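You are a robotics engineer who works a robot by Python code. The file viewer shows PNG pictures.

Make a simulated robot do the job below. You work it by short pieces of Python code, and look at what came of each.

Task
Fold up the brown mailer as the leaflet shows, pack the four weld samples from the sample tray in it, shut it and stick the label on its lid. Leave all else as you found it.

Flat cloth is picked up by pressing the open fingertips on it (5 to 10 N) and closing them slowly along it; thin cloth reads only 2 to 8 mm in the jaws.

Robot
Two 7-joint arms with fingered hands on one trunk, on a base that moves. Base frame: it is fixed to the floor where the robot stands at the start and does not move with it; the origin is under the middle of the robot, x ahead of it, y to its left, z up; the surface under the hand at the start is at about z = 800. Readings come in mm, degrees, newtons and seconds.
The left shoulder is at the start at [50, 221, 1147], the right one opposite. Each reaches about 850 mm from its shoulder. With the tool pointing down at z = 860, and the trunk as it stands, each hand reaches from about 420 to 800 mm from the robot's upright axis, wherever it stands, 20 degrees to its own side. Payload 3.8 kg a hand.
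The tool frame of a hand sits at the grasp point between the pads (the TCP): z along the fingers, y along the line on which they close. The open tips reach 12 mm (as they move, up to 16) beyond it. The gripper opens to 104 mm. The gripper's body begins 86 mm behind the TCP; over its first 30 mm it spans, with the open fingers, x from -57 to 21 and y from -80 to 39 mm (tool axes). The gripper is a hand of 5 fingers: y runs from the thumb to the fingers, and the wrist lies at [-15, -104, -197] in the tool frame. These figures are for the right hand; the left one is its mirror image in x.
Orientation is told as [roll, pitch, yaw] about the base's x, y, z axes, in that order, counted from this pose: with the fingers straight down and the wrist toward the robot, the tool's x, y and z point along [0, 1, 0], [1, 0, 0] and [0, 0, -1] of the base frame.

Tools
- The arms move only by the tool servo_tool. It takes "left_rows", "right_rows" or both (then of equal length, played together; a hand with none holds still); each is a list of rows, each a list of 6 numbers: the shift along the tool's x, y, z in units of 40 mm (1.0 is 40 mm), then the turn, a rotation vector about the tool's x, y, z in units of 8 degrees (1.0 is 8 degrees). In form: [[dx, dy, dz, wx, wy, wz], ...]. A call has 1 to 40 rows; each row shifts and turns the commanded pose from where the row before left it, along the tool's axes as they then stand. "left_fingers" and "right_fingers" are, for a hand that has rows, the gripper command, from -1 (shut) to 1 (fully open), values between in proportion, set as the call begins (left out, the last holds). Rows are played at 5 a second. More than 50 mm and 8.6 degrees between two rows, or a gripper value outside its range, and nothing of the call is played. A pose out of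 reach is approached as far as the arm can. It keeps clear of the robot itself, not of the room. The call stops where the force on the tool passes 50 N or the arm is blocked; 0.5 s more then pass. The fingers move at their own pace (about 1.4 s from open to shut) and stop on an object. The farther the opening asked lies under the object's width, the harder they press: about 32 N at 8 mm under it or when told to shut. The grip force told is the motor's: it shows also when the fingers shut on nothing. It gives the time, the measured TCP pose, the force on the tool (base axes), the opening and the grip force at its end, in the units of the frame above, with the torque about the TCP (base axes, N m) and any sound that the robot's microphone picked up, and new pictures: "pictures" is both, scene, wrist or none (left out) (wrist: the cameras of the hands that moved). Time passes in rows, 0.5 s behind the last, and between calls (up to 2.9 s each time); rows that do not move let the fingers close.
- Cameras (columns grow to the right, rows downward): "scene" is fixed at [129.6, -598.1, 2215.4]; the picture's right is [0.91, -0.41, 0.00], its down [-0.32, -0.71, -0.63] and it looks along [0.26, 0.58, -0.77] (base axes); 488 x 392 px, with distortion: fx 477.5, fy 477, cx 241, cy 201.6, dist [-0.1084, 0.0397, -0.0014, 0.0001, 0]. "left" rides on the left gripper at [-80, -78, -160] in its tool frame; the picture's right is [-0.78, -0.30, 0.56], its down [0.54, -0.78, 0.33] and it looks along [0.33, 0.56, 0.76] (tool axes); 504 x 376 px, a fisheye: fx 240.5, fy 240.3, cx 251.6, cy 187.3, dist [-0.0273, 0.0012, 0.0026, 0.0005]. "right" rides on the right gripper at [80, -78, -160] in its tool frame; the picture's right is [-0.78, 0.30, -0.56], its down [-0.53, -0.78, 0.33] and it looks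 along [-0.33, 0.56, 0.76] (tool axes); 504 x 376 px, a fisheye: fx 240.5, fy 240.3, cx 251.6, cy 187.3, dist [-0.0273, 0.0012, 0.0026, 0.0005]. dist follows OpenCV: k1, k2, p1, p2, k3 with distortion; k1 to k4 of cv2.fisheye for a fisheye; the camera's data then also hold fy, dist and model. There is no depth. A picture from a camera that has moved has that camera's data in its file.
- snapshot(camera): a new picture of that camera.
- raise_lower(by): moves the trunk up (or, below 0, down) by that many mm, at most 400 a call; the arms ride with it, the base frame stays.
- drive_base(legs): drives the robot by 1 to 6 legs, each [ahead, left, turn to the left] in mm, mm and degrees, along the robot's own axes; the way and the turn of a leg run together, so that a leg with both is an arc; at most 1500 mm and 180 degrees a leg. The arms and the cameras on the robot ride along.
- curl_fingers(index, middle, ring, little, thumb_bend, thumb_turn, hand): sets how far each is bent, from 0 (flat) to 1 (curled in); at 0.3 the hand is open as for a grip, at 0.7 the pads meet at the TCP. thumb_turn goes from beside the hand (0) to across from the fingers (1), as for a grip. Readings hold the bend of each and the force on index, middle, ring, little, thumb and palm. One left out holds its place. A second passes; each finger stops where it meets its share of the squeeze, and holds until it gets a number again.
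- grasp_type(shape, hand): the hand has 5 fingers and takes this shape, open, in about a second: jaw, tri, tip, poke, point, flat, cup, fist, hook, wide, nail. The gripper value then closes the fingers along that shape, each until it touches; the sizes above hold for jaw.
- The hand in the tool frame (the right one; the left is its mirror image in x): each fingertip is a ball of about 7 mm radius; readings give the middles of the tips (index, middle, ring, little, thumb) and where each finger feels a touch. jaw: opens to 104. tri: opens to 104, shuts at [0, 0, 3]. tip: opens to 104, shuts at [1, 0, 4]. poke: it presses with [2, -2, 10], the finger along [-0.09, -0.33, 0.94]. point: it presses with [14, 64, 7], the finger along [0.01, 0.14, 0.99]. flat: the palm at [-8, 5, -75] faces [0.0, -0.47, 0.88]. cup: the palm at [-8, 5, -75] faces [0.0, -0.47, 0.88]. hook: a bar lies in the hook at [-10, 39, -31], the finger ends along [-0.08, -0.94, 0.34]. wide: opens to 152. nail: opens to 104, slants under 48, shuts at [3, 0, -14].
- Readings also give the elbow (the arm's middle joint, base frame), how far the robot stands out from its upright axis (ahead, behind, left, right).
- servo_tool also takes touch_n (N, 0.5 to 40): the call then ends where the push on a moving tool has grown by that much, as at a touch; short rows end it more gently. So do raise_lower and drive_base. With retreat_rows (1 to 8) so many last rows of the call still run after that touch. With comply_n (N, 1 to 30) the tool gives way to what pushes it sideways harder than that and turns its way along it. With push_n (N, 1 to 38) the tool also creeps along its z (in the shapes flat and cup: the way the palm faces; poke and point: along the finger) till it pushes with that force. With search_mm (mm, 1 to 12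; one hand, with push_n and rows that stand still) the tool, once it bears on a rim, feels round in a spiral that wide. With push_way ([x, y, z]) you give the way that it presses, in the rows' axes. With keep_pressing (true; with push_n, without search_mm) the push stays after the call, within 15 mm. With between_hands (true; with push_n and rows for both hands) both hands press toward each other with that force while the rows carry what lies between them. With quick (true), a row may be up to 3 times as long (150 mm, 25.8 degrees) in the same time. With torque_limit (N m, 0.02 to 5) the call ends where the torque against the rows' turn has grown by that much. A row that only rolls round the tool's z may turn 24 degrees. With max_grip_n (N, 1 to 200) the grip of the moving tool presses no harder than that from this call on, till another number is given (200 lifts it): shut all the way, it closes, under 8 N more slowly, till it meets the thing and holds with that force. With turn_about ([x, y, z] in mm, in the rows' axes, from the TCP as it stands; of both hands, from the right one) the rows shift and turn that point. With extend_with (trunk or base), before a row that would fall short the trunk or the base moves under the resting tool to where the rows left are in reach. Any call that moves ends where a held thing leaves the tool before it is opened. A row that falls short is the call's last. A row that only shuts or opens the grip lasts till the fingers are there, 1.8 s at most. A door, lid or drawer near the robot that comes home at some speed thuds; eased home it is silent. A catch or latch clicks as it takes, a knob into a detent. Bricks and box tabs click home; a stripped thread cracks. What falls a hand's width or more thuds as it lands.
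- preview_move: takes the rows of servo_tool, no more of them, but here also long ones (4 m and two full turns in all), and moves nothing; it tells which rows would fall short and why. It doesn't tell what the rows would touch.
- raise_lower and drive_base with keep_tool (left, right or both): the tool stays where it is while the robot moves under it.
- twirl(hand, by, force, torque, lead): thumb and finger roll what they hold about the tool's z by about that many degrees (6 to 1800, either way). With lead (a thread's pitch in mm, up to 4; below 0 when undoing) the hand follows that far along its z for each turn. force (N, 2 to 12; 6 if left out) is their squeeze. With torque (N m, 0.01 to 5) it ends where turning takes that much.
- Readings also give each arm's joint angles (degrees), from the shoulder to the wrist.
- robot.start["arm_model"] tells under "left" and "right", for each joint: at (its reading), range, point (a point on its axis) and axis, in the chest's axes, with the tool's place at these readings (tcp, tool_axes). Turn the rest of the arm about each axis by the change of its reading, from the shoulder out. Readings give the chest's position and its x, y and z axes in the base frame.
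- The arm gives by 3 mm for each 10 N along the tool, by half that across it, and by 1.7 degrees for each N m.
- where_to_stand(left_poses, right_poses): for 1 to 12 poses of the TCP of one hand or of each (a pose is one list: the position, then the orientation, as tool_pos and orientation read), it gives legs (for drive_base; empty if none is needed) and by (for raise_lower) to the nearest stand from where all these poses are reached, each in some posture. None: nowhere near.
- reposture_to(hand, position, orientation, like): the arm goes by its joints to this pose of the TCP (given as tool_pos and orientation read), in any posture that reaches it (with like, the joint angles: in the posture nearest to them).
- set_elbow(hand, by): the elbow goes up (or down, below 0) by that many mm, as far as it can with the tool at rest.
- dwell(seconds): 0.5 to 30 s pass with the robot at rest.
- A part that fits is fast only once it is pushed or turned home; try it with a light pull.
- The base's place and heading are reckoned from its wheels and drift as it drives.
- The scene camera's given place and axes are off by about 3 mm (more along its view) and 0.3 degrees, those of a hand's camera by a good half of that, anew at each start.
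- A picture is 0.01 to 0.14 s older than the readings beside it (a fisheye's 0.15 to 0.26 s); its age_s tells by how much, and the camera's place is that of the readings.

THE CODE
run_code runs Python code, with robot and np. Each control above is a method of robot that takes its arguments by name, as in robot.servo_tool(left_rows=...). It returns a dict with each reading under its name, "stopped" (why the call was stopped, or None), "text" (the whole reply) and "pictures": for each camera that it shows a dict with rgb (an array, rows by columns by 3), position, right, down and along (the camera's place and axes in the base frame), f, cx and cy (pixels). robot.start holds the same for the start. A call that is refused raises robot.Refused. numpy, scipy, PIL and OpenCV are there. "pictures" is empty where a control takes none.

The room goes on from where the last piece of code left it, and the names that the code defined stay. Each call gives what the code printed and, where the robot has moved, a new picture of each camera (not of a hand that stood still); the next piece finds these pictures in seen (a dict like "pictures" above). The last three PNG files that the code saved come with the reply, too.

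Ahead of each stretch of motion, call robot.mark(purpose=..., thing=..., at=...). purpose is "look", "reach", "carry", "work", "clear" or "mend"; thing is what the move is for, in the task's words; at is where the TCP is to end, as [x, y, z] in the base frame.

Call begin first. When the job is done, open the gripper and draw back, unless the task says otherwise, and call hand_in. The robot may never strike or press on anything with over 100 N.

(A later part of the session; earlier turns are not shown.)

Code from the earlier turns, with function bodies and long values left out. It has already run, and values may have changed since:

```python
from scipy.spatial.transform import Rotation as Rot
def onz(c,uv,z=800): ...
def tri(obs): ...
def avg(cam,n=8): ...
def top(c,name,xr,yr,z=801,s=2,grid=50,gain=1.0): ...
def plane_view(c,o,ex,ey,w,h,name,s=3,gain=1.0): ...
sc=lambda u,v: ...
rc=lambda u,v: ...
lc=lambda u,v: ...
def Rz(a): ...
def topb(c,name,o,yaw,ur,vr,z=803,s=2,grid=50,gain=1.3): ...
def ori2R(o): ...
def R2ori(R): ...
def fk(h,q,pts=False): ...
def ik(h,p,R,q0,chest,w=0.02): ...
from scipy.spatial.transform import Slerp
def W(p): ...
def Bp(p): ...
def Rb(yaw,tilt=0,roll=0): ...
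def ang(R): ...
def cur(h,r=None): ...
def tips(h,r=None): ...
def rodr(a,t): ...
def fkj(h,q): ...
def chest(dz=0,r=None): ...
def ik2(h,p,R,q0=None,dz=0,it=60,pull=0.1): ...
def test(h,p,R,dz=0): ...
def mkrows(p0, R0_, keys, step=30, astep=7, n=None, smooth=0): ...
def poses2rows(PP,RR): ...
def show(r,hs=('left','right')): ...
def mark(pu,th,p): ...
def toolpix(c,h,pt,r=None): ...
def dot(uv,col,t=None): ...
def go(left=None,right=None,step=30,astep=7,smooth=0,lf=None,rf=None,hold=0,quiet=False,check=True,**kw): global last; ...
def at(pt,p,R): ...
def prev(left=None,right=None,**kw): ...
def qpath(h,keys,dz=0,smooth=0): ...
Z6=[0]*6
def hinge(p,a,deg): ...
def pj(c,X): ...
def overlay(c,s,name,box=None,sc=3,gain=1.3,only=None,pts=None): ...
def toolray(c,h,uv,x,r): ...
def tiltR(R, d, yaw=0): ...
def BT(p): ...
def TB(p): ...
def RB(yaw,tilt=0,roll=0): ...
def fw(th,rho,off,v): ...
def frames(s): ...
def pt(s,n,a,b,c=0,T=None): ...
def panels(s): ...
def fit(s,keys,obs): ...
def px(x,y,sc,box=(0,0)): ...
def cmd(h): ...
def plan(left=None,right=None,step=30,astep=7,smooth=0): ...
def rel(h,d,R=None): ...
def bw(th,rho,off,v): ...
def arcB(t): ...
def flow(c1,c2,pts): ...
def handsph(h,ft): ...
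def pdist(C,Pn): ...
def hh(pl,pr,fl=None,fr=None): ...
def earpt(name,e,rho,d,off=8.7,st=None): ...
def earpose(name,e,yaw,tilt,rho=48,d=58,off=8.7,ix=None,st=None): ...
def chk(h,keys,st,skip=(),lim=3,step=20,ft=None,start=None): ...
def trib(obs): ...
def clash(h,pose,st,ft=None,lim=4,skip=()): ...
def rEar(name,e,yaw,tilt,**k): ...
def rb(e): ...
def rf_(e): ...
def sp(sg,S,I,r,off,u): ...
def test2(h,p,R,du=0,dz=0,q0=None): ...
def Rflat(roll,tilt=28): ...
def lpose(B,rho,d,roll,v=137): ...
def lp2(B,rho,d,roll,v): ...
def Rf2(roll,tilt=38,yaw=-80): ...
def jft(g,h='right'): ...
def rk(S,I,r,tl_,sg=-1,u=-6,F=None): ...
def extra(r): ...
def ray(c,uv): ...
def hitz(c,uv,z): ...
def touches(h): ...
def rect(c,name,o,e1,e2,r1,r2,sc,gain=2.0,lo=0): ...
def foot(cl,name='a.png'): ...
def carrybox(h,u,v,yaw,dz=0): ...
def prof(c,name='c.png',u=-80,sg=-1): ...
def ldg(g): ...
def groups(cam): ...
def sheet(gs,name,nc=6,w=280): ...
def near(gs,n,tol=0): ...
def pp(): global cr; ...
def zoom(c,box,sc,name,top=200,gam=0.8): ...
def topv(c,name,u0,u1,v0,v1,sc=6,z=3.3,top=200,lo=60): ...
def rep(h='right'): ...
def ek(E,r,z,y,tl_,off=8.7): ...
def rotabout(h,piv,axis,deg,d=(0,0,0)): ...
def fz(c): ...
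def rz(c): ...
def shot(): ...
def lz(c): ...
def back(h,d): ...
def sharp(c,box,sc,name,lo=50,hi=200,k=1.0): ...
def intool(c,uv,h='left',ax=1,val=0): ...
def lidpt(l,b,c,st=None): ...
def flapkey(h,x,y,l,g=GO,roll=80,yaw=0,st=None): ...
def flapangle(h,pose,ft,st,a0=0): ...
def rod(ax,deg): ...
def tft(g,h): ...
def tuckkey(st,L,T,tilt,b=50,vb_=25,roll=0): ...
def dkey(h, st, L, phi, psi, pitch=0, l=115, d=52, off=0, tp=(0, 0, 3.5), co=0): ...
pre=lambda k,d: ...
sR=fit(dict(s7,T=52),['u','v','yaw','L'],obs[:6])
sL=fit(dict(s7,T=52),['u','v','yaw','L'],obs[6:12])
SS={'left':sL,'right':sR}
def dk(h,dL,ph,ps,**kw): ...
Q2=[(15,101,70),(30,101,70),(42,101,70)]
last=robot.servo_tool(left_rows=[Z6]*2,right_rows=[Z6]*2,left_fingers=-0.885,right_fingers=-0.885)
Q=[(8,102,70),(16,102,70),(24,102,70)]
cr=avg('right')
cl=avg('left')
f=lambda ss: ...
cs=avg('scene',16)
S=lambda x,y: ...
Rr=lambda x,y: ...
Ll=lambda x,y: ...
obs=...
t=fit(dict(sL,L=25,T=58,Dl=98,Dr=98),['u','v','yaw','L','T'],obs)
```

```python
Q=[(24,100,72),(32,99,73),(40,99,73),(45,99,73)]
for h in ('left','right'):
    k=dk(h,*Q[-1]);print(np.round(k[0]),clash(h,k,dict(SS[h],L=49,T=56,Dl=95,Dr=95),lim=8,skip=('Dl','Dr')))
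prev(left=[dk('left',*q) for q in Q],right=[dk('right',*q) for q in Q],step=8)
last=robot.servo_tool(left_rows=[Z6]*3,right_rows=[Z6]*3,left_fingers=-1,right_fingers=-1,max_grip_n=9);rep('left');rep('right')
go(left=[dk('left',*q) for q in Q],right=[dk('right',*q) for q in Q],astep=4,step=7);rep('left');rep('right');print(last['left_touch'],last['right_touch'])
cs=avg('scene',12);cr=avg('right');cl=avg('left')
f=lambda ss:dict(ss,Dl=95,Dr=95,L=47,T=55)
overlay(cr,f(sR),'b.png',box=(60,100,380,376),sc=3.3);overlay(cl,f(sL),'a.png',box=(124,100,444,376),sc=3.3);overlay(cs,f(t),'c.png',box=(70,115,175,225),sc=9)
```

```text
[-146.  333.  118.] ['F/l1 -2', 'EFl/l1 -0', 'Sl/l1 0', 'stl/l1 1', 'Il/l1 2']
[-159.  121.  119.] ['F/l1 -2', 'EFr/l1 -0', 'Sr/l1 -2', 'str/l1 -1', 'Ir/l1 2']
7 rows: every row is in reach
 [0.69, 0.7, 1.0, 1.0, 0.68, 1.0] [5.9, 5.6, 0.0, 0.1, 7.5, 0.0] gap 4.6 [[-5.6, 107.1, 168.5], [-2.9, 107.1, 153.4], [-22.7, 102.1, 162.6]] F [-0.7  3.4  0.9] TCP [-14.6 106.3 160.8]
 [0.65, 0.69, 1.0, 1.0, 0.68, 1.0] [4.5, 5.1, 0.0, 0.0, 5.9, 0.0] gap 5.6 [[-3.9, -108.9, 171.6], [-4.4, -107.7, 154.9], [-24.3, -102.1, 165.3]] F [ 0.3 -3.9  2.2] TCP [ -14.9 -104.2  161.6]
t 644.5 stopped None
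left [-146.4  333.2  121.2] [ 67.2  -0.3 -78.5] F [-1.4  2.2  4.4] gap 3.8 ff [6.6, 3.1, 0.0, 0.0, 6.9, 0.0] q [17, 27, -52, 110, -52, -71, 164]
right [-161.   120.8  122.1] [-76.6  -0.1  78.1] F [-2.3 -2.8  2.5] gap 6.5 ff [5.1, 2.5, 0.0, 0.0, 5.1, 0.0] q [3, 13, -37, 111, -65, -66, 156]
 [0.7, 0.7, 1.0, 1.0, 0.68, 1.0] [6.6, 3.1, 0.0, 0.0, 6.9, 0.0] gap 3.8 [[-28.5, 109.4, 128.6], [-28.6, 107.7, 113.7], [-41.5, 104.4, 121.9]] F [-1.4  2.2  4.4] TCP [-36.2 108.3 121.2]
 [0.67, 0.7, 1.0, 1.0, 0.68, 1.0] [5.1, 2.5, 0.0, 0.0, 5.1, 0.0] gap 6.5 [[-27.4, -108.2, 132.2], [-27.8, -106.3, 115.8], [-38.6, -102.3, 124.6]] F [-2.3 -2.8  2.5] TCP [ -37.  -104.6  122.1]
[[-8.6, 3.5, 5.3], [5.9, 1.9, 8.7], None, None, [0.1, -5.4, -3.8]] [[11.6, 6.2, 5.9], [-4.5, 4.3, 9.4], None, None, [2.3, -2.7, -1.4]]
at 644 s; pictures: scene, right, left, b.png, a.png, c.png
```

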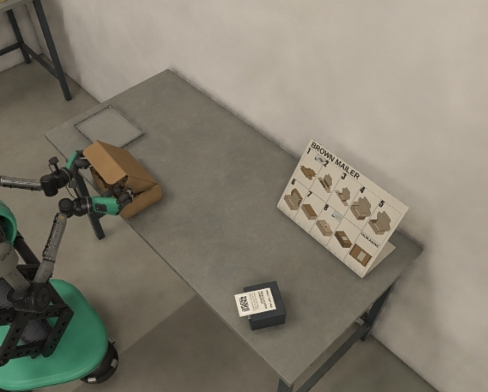

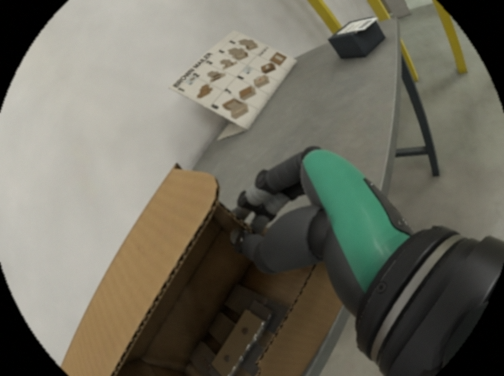

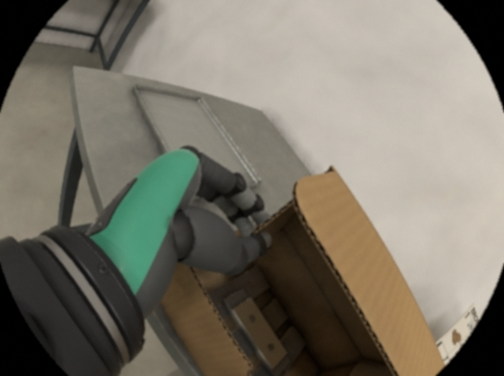

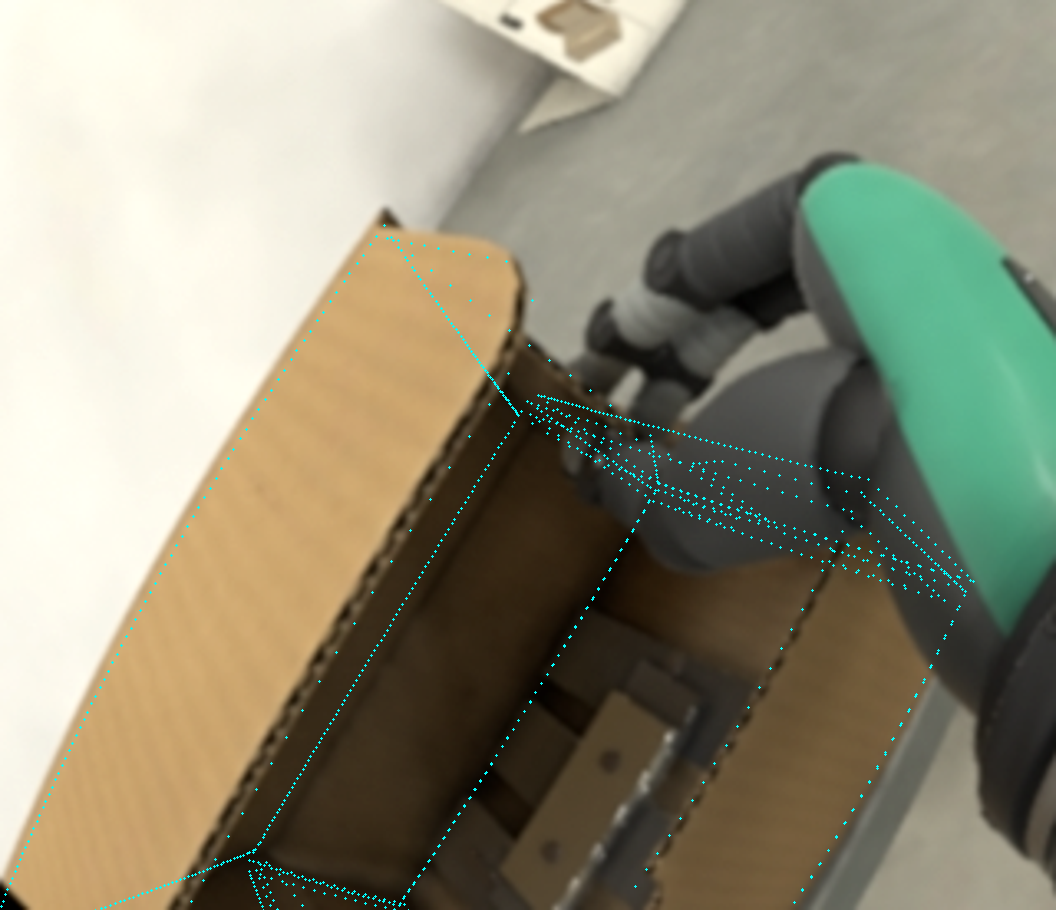

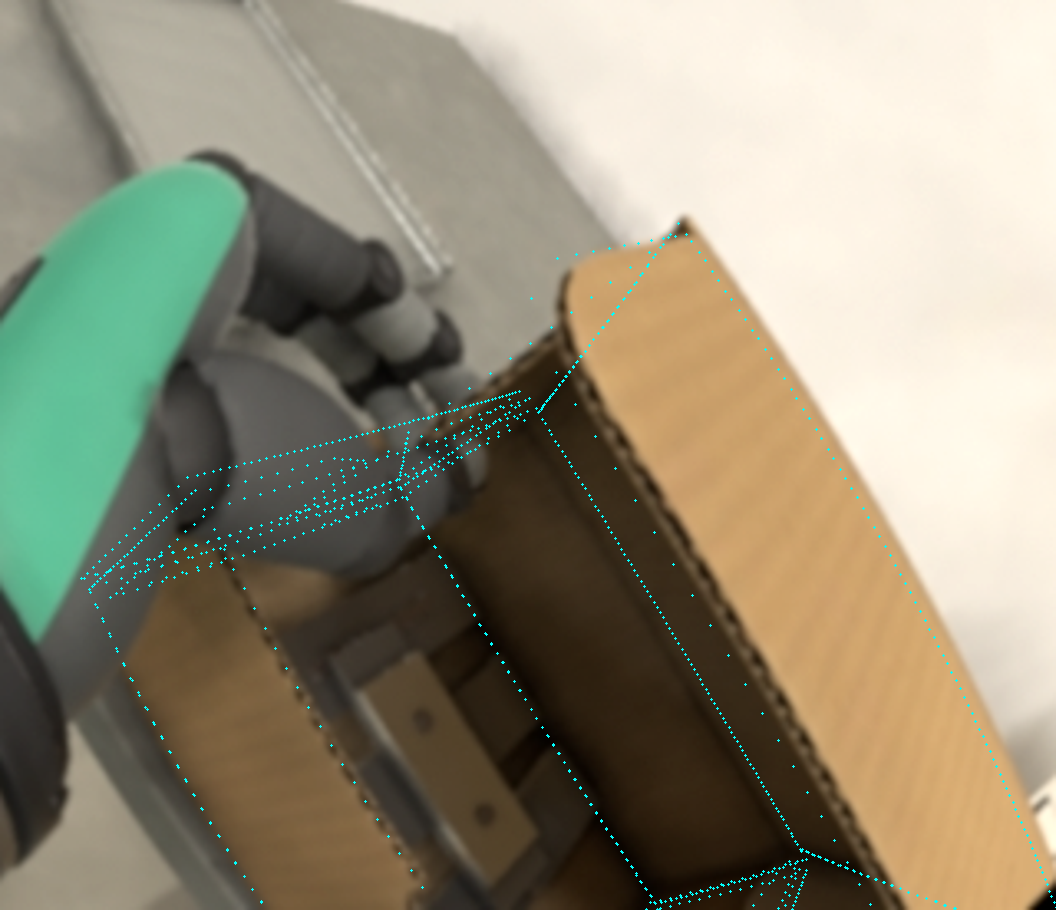

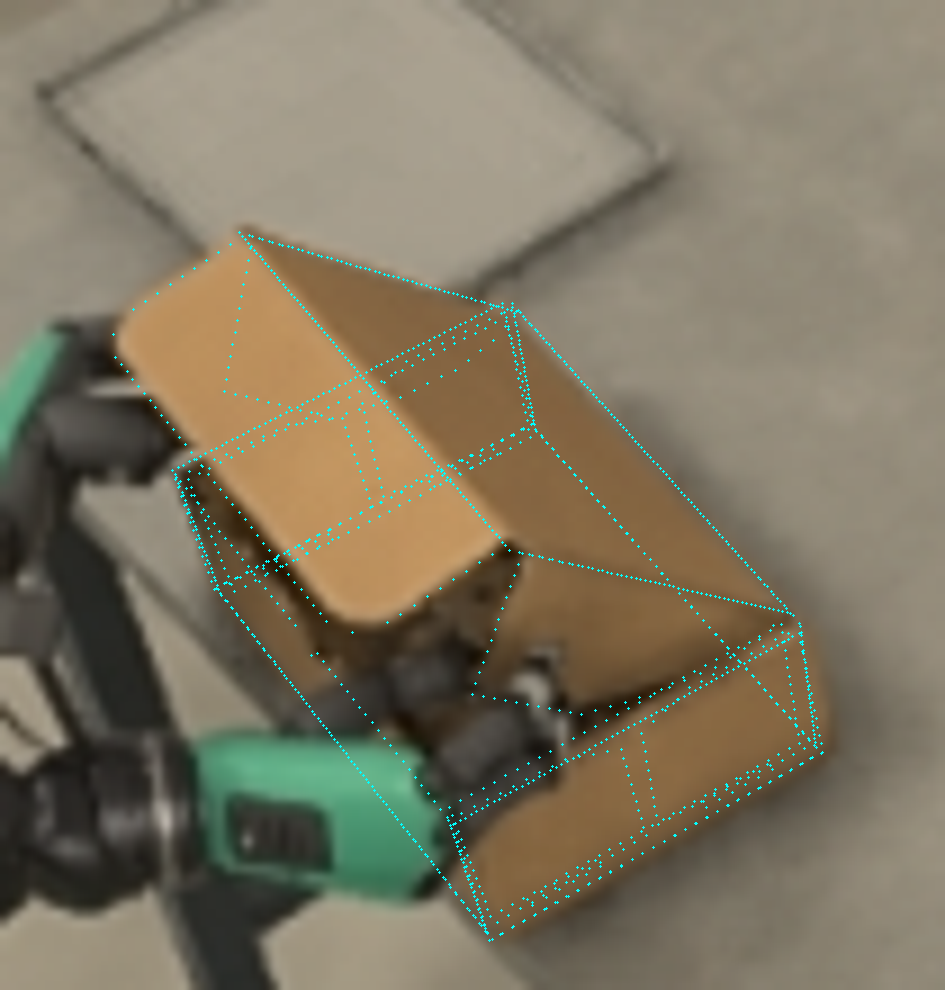

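```python
obsR=[(cr,Rr(385,210),('L',318,-114,0)),(cr,Rr(830,560),('F',-159,-95,0)),(cr,Rr(720,755),('F',-159,-58,0))]
sR=dict(sR,L=45.5,T=55,Dl=94,Dr=94,yaw=-4.4,u=-116,v=224.3);s=dict(sR)
overlay(cr,s,'b.png',box=(60,100,380,376),sc=3.3);overlay(cl,s,'a.png',box=(124,100,444,376),sc=3.3)
def vkey(st,lam,tau,b,D,offL=9.5,vb_=-15,offT=7.5,h='right'):
    t=dict(st,L=90+(90-st['B'])-lam,T=tau);T=frames(t)
    th=pt(t,'T',318+b,vb_,-offT,T);nL=-T['L'][:3,2];K=pt(t,'L',318,vb_,0,T)
    f=lambda x:(th+D*Rb(st['yaw'],x)[:,1]-K)@nL-offL
    from scipy.optimize import brentq
    tl=brentq(f,-50,80);R=Rb(st['yaw'],tl)
    a=-(th+D*R[:,1]-K)@T['L'][:3,0]
    return at((0,-D/2,3.3),th,R),t,round(tl),round(a)
GV=0.0;D=67;ft=tft(GV,'right')
VK=[(47.5,45,53,22),(47.5,58,52,14),(47.5,75,51,12),(47.5,92,50,11),(46,108,48,9.5),(38,113,46,8),(30,114,44,8),(23,112,42,8)]
for lam,tau,b,o in VK:
    k,t,tl,a=vkey(s,lam,tau,b,D,o);print(lam,tau,'tilt',tl,'a',a,np.round(k[0]),clash('right',k,t,ft=ft,lim=4),hh(cur('left'),k,fr=ft))
```

```text
Traceback (most recent call last):
  File "code288", line 15, in <module>
    k,t,tl,a=vkey(s,lam,tau,b,D,o);print(lam,tau,'tilt',tl,'a',a,np.round(k[0]),clash('right',k,t,ft=ft,lim=4),hh(cur('left'),k,fr=ft))
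             ~~~~^^^^^^^^^^^^^^^^^
  File "code288", line 9, in vkey
    tl=brentq(f,-50,80);R=Rb(st['yaw'],tl)
ValueError: f(a) and f(b) must have different signs
at 644 s; pictures: b.png, a.png
```

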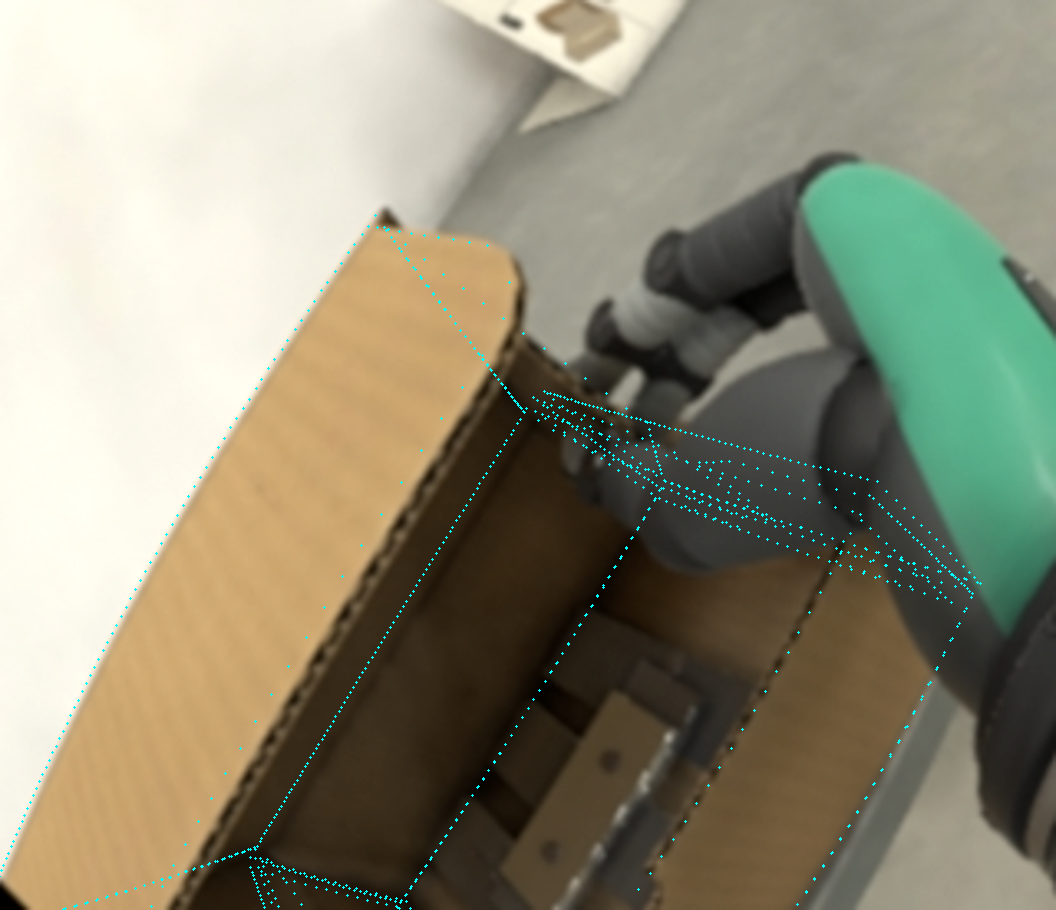

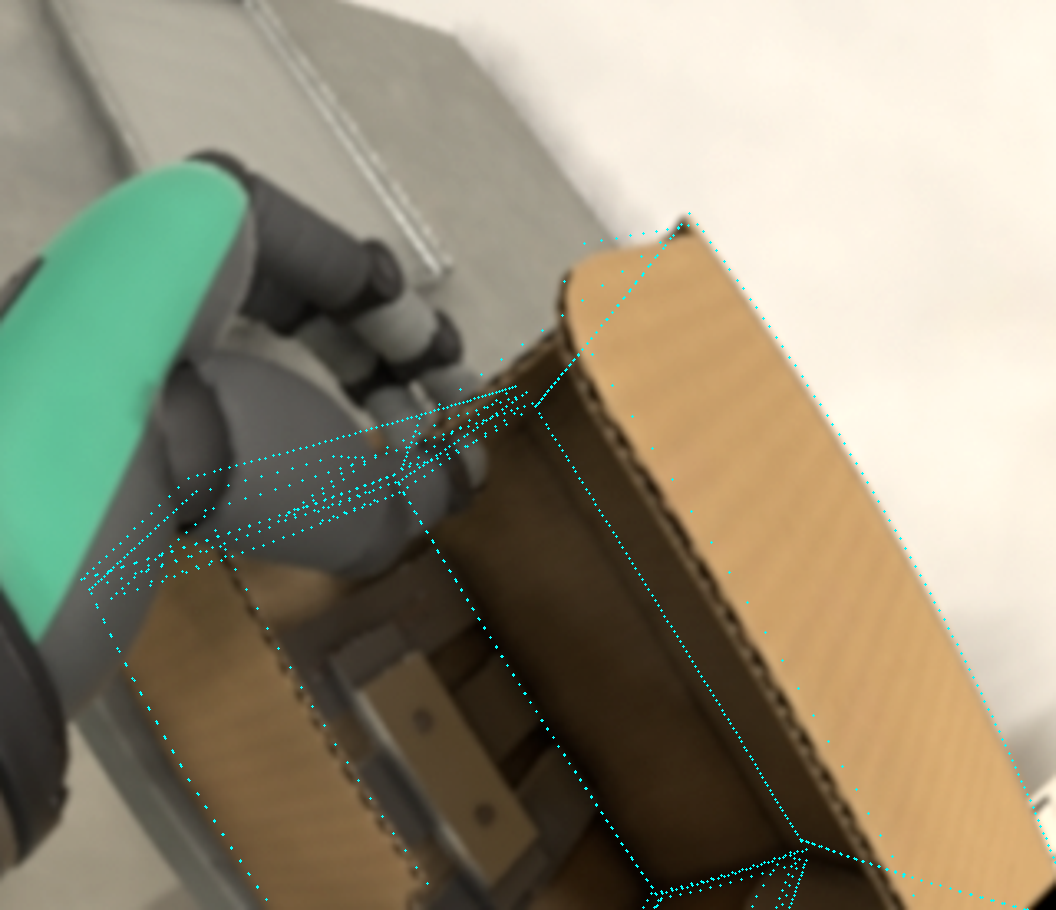

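```python
s.update(L=46.5,T=57,u=-116.5)
from scipy.optimize import brentq
def vkey(st,lam,tau,b,D,offL=9.5,vb_=-15,offT=7.5):
    t=dict(st,L=90+(90-st['B'])-lam,T=tau);T=frames(t)
    th=pt(t,'T',318+b,vb_,-offT,T);nL=-T['L'][:3,2];K=pt(t,'L',318,vb_,0,T)
    f=lambda x:(th+D*Rb(st['yaw'],x)[:,1]-K)@nL-offL
    tl=brentq(f,-60,90-lam) if f(90-lam)>0 else 90-lam;R=Rb(st['yaw'],tl)
    a=-(th+D*R[:,1]-K)@T['L'][:3,0]
    return at((0,-D/2,3.3),th,R),t,round(tl),round(a)
GV=0.05;D=70;ft=tft(GV,'right')
VK=[(46.5,45,53,22),(46.5,58,52,14),(46.5,75,51,12),(46.5,92,50,11),(45,108,48,9.5),(38,113,46,8),(30,114,44,8),(23,112,42,8)]
for lam,tau,b,o in VK:
    k,t,tl,a=vkey(s,lam,tau,b,D,o);print(lam,tau,'tilt',tl,'a',a,np.round(k[0]),clash('right',k,t,ft=ft,lim=4),hh(cur('left'),k,fr=ft))
```

```text
46.5 45 tilt 4 a 2 [-160.  213.  210.] ['T/tt -1'] ('cam', 'tp', 98)
46.5 58 tilt 4 a 10 [-160.  213.  198.] ['T/tt -1'] ('t1', 't2', 93)
46.5 75 tilt 11 a 17 [-157.  212.  187.] ['L/it 3', 'T/tt -1'] ('cam', 'cam', 65)
46.5 92 tilt 15 a 28 [-149.  212.  176.] ['L/it 2', 'T/tt -1'] ('cam', 'cam', 51)
45 108 tilt 10 a 48 [-140.  211.  162.] ['L/r1 -6', 'T/r1 -4'] ('cam', 'cam', 58)
38 113 tilt 12 a 56 [-143.  211.  145.] ['L/rm -6', 'T/rm -5'] ('cam', 'cam', 39)
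30 114 tilt 17 a 59 [-150.  212.  130.] ['L/rm -3', 'T/rm -2'] ('cam', 'cam', 8)
23 112 tilt 22 a 58 [-156.  212.  116.] ['L/rm -1', 'T/tt -1'] ('cam', 'cam', -16)
at 644 s; pictures: none, as the robot has not moved
```

```python
GV=-0.03;ft=jft(GV,'right');D=ft[0,1]-ft[4,1];print(D)
for lam,tau,b,o in VK:
    k,t,tl,a=vkey(s,lam,tau,b,D,o,vb_=-5);print(lam,tau,'tilt',tl,'a',a,np.round(k[0]),clash('right',k,t,ft=ft,lim=4))
k0=vkey(s,46.5,45,53,D,22,vb_=-5)[0]
p,R=cmd('right');sl=Slerp([0,1],Rot.from_matrix([R,k0[1]]))
KR=[(p+[-10,-6,4],R,6),(p+[-50,-22,8],R,15),(np.array([-215,55,165.]),sl(.2).as_matrix()),(np.array([-195,70,255.]),sl(.6).as_matrix()),(np.array([-165,180,262.]),sl(.95).as_matrix()),(k0[0]+[0,0,28],k0[1],15)]
chk('right',KR,s,lim=6,ft=tft(-0.45,'right'));prev(right=KR,smooth=2)
```

```text
65.44
46.5 45 tilt 9 a -6 [-162.  223.  212.] ['T/tt -1']
46.5 58 tilt 9 a 3 [-162.  223.  200.] ['T/tt -1']
46.5 75 tilt 19 a 7 [-160.  223.  191.] ['L/mt 3', 'T/tt -1']
46.5 92 tilt 23 a 17 [-153.  222.  180.] ['L/mt 2', 'T/tt -1']
45 108 tilt 16 a 39 [-142.  221.  165.] ['L/mt 0', 'T/tt -1']
38 113 tilt 16 a 49 [-146.  222.  147.] ['L/mt -2', 'T/tt -1']
30 114 tilt 22 a 52 [-152.  222.  131.] ['L/mt -2', 'T/tt -1']
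23 112 tilt 26 a 51 [-158.  223.  117.] ['L/mt -2', 'T/tt -1']
   [ -36. -107.  122.] [-76.6  -0.1  78.1] ['F/l1 1', 'EFr/l1 2', 'Sr/l1 0', 'str/l1 0', 'Ir/l1 4']
   [ -41. -110.  123.] [-76.6  -0.1  78.1] ['F/l1 3', 'EFr/l1 5', 'Sr/l1 2', 'str/l1 3']
   [ -59. -120.  125.] [-76.6  -0.1  78.1] ['Dr/tt 6']
  nearest to other hand ('wrist', 'wrist', 47)
22 rows: every row is in reach
at 644 s; pictures: scene
```

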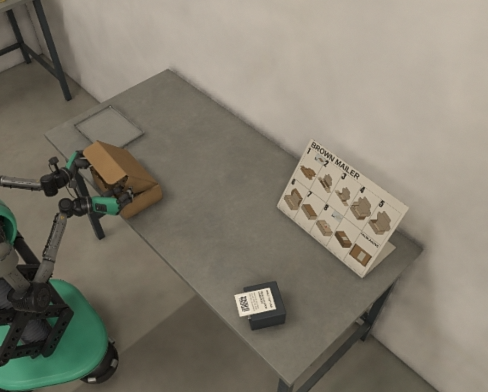

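```python
mark('clear','mailer right dust flap',KR[1][0])
last=robot.servo_tool(right_rows=[Z6]*2,right_fingers=-0.45);rep('right');rep('left')
p,R=cmd('right');KR[0]=(p+[-10,-4,4],R,6);KR[1]=(p+[-50,-20,8],R,15)
mark('reach','mailer lid and tuck flap',k0[0])
go(right=KR,smooth=2,astep=8);
last=robot.grasp_type(shape='jaw',hand='right');rep('left')
cs=avg('scene',12);cr=avg('right');cl=avg('left')
s.update(Dr=89)
overlay(cr,s,'b.png',sc=2.2);overlay(cl,s,'a.png',box=(124,100,444,376),sc=3.3);zoom(cs,(70,115,175,225),9,'c.png',top=220)
```

```text
[0.58, 0.58, 0.95, 0.96, 0.59, 1.0] [0.9, 0.1, 0.0, 0.0, 0.0, 0.1] gap 28.8 [[-23.8, -119.6, 128.1]] F [-0.4 -1.2  0.3] TCP [ -35.5 -106.2  120.2]
 [0.7, 0.7, 1.0, 1.0, 0.69, 1.0] [6.2, 3.4, 0.1, 0.1, 6.9, 0.0] gap 2.8 [[-30.9, 107.6, 128.7], [-29.5, 106.6, 114.4], [-42.9, 101.6, 121.6]] F [-1.6  2.9  3.4] TCP [-38.1 106.6 120.9]
t 651.5 stopped None
right [-161.3  222.1  240.4] [-4.5  9.5 -0.1] F [-0.2 -0.5  1.2] gap 28.1 ff [0.0, 0.1, 0.1, 0.0, 0.0, 0.0] q [58, 17, -51, 112, 15, -105, 57]
 [0.7, 0.7, 1.0, 1.0, 0.69, 1.0] [7.5, 2.6, 0.0, 0.1, 7.3, 0.0] gap 2.4 [[-30.7, 107.3, 127.4], [-31.0, 105.9, 111.7], [-43.4, 102.4, 119.6]] F [-1.9  3.   3.3] TCP [-38.7 106.  119.3]
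at 653 s; pictures: scene, right, b.png, a.png, c.png
```

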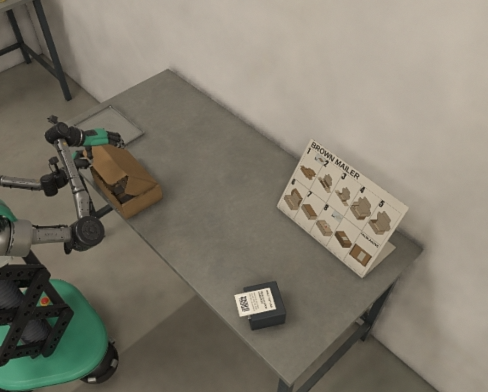

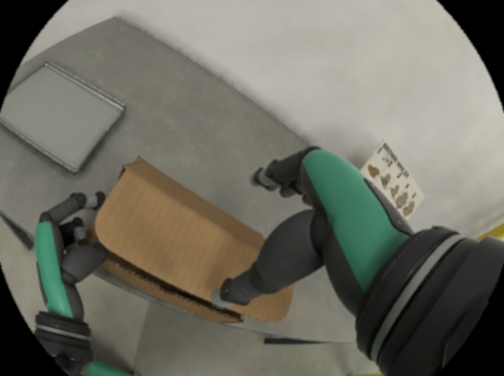

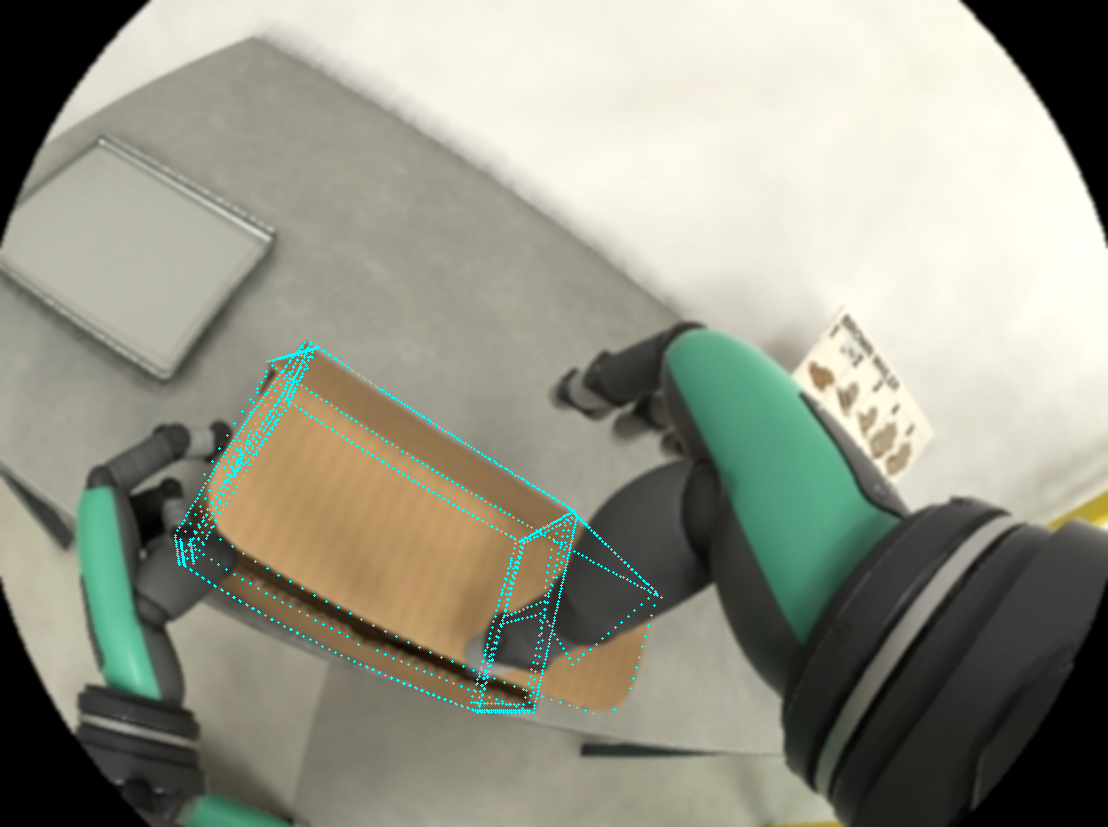

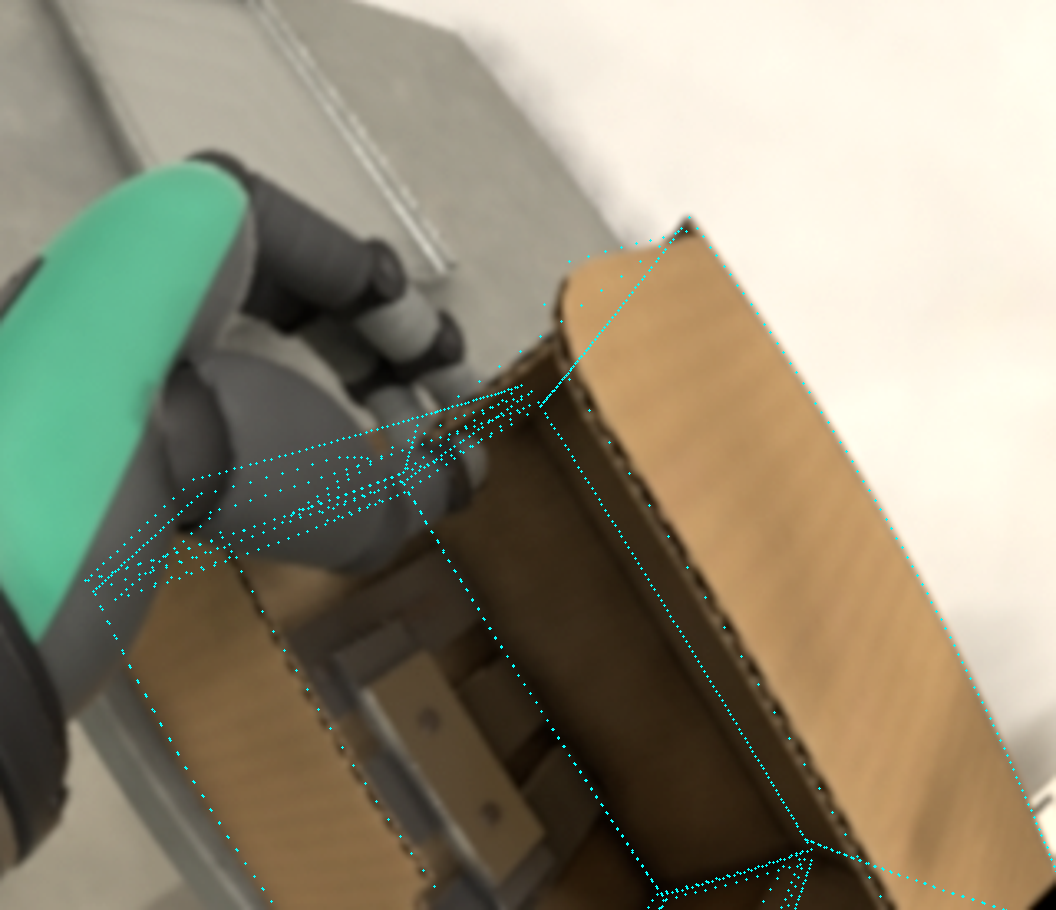

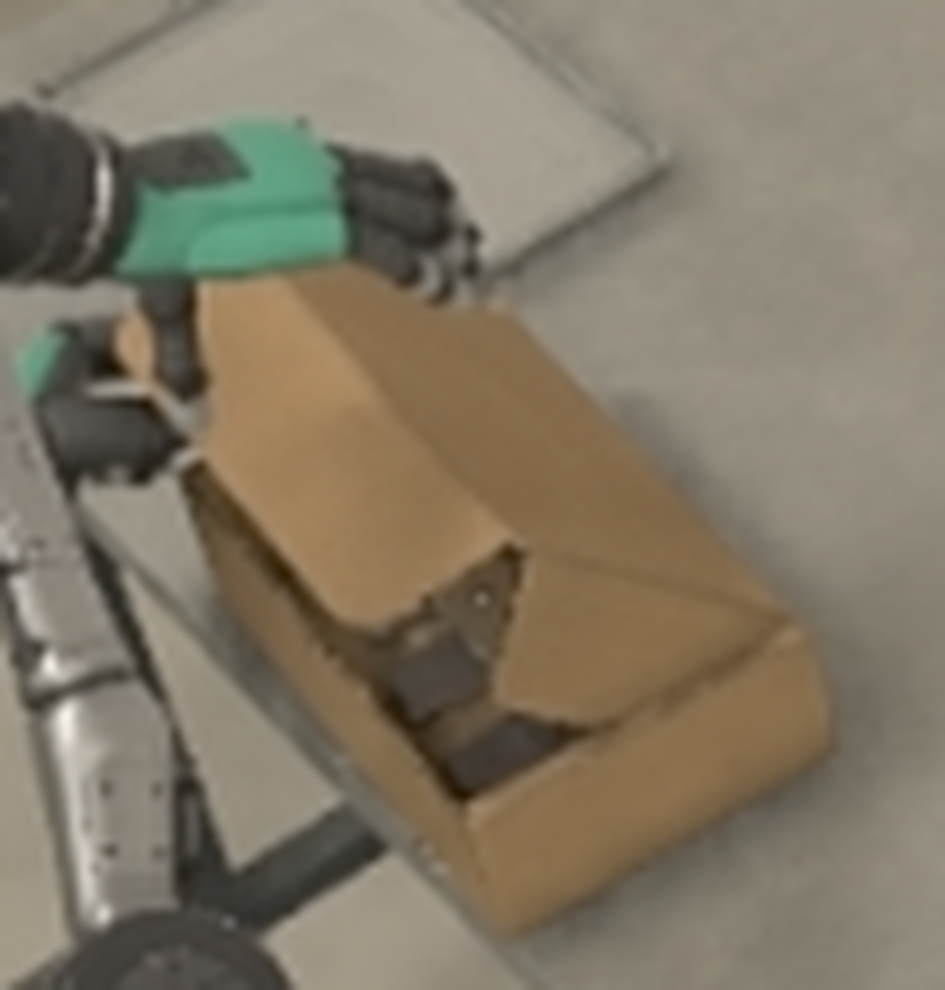

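```python
k1=vkey(s,46.5,62,52,D,11.5,vb_=-5)[0]
go(right=[(k1[0]+[0,0,14],k1[1],12),k1+(7,)],rf=GV,quiet=True);rep('right')
last=robot.servo_tool(left_rows=[Z6]*2,left_fingers=-0.45);rep('left');rep('right')
p,R=cmd('left');kp=(np.array([-105,450,180.]),Rb(-48,12));sl=Slerp([0,1],Rot.from_matrix([R,kp[1]]))
KL=[(p+[-10,5,4],R,6),(p+[-46,26,8],R,15),(np.array([-195,410,150.]),sl(.25).as_matrix()),(np.array([-160,452,180.]),sl(.7).as_matrix()),kp]
chk('left',KL,s,lim=6);prev(left=KL,smooth=2)
mark('clear','mailer left dust flap',kp[0])
go(left=KL,smooth=2,astep=8);rep('right')
cs=avg('scene',12);cr=avg('right');cl=avg('left')
s.update(Dl=89,T=62)
overlay(cr,s,'b.png',sc=2.2);overlay(cl,s,'a.png',sc=2.2);zoom(cs,(70,115,175,225),9,'c.png',top=220)
```

```text
[0.52, 0.51, 0.51, 0.51, 0.53, 1.0] [1.7, 0.0, 0.0, 0.0, 1.5, 0.1] gap 47.6 [[-20.1, -0.6, 191.3], [-77.9, -1.5, 177.1]] F [ 0.6 -1.   1.5] TCP [-47.5  -6.2 194. ]
 [0.58, 0.59, 0.96, 0.96, 0.59, 1.0] [0.0, 0.0, 0.0, 0.0, 0.0, 0.0] gap 28.9 [] F [-0.8  0.9 -0.5] TCP [-39.4 105.7 118.6]
 [0.55, 0.55, 0.57, 0.59, 0.55, 1.0] [0.9, 0.3, 0.2, 0.1, 0.7, 0.0] gap 38.6 [[-25.6, -1.1, 189.6], [-77.5, -3.1, 177.6]] F [1.8 0.1 1.3] TCP [-47.5  -6.8 193.9]
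   [-39. 106. 119.] [ 67.1  -0.4 -78. ] ['F/l1 -0', 'EFl/l1 1', 'Dl/it 5', 'Sl/l1 -2', 'stl/l1 -2', 'Il/lm 4']
   [-44. 108. 121.] [ 67.1  -0.4 -78. ] ['F/l1 3', 'EFl/l1 5', 'Sl/l1 1', 'stl/l1 3']
  nearest to other hand ('cam', 'cam', 75)
23 rows: every row is in reach
t 663.7 stopped None
left [-105.2  449.7  180.4] [-48.2  11.9   0.2] F [-0.6 -0.4  0.5] gap 28.7 ff [0.1, 0.0, 0.1, 0.0, 0.0, 0.0] q [94, 63, -97, 95, 110, -36, -28]
 [0.55, 0.55, 0.57, 0.59, 0.55, 1.0] [0.9, 0.2, 0.4, 0.0, 0.7, 0.0] gap 38.8 [[-26.3, -1.1, 189.6], [-28.8, -33.8, 193.3], [-77.3, -2.5, 177.0]] F [ 0.5 -0.8  1.5] TCP [-47.6  -6.9 194. ]
at 664 s; pictures: scene, right, left, b.png, a.png, c.png
```

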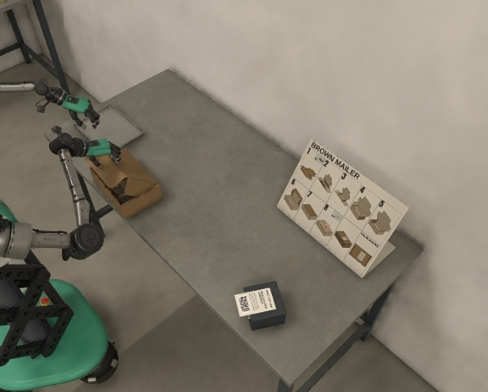

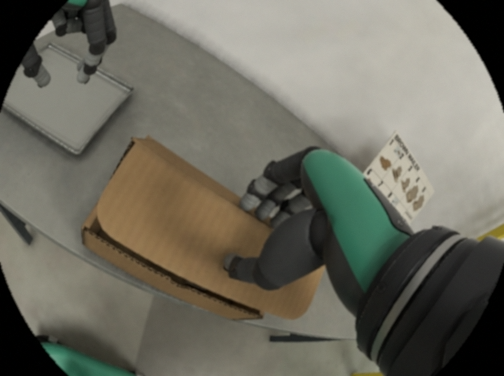

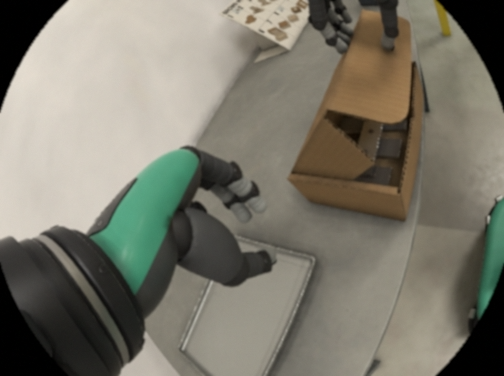

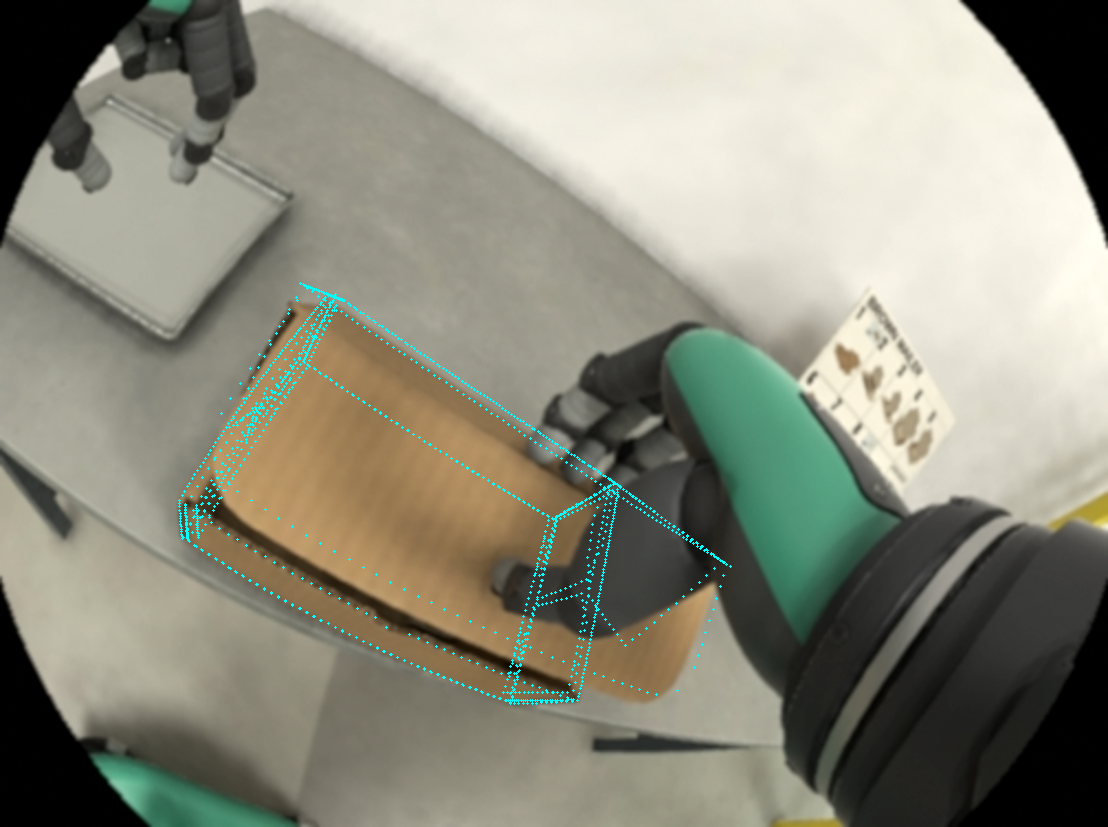

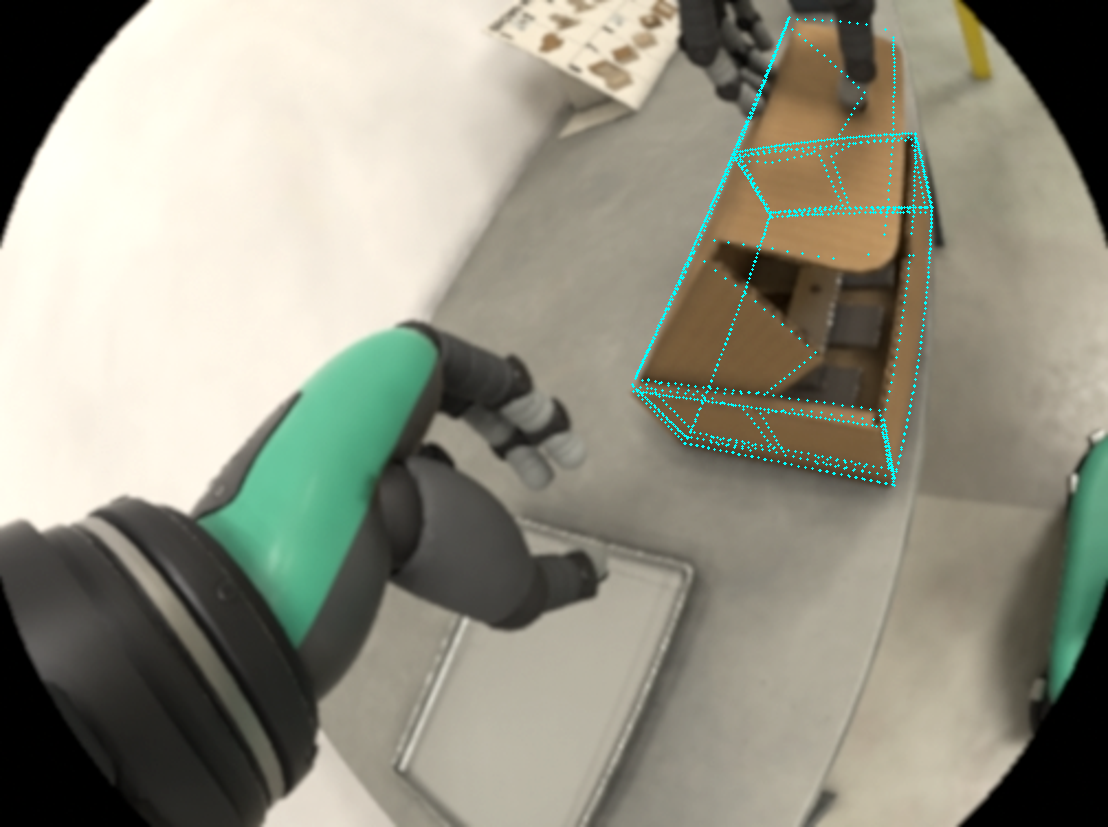

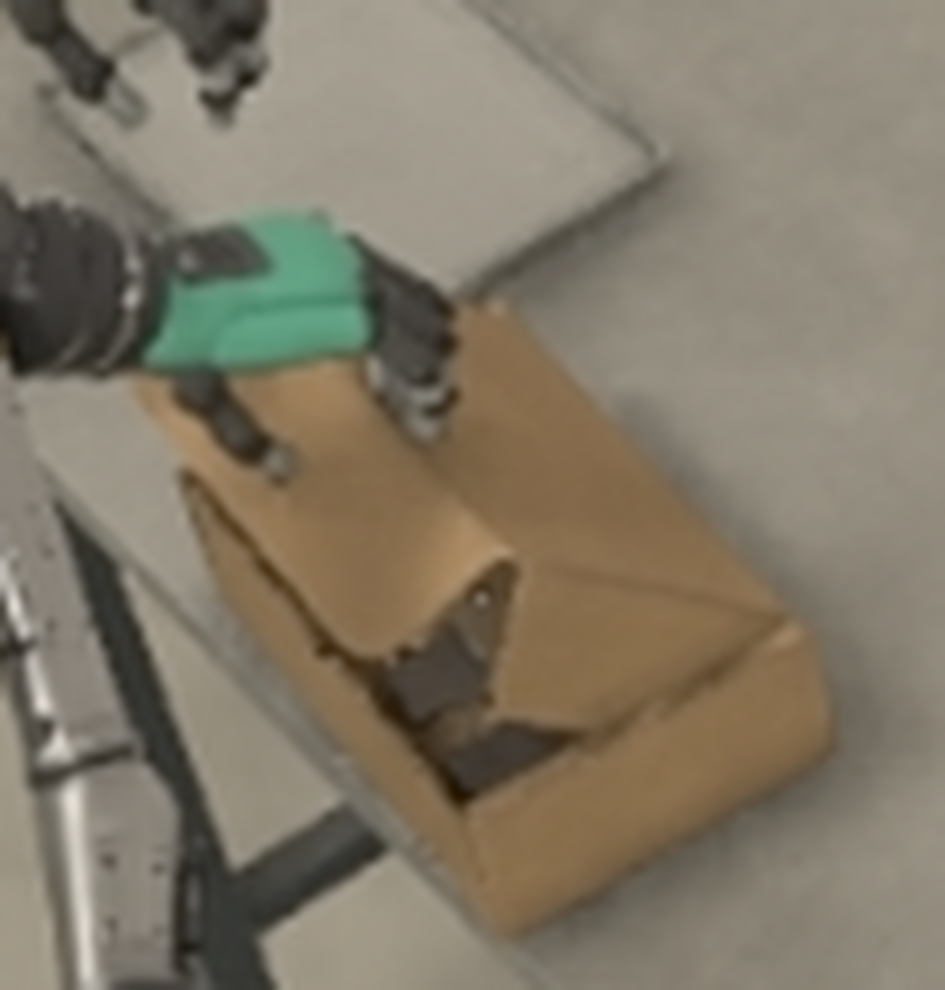

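```python
Ll=lambda x,y:px(x,y,2.2)
obs=[(cl,Ll(720,243),('L',318,112,0)),(cl,Ll(818,356),('Dl',287,184,0)),(cl,Ll(868,271),('T',384,108,0)),(cl,Ll(792,20),('L',318,-112,0)),(cr,Ll(291,301),('L',318,114,0)),(cr,Ll(225,520),('T',388,104,0)),(cr,Ll(660,698),('T',388,-104,0))]
t=fit(s,['L','T'],obs);s=t
lam0=93-s['L'];GV=0.0;ft=jft(GV,'right');D=ft[0,1]-ft[4,1]
VK=[(lam0,s['T']+2,52,13),(lam0,80,51,12),(lam0,95,49,11),(lam0-1,108,47,9.5),(38,113,45,8),(31,115,44,8)]
KV=[vkey(s,l,tau,b,D,o,vb_=-5) for l,tau,b,o in VK];print([(k[2],k[3]) for k in KV])
mark('work','mailer tuck flap',KV[-1][0][0])
go(right=[KV[0][0]+(5,)],rf=GV,hold=1,quiet=True,max_grip_n=200);rep('right')
go(right=[k[0] for k in KV[1:4]],step=7,astep=4);rep('right');print(last['right_touch'])
cl=avg('left');overlay(cl,KV[3][1],'a.png',box=(270,0,450,230),sc=4.5)
```

```text
{'L': 49.0, 'T': 64.7} res [-2.2, 2.6, 2.0, 2.2, 4.5, 4.5, 2.8, 1.2, -0.3, -0.3, -9.1, -16.1, -1.6, 3.0]
[(16, 6), (21, 12), (20, 26), (15, 43), (13, 52), (19, 55)]
 [0.5, 0.5, 0.5, 0.5, 0.5, 1.0] [0.0, 0.0, 0.0, 0.0, 1.0, 0.0] gap 52.4 [[-81.0, -5.1, 168.4]] F [0.4 0.4 1.3] TCP [-47.7  -7.7 188.2]
t 666.4 stopped None
right [-144.1  221.8  161.7] [-4.4 14.4  0.1] F [-2.2 -1.3  2.6] gap 53.3 ff [0.0, 0.1, 0.0, 0.0, 3.9, 0.0] q [51, 21, -58, 109, 5, -91, 62]
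 [0.5, 0.5, 0.5, 0.5, 0.47, 1.0] [0.0, 0.1, 0.0, 0.0, 3.9, 0.0] gap 53.3 [[-54.9, -5.2, 147.3]] F [-2.2 -1.3  2.6] TCP [-27.3  -4.6 161.7]
[None, None, None, None, [-0.6, -30.3, 7.1]]
at 666 s; pictures: scene, right, a.png
```

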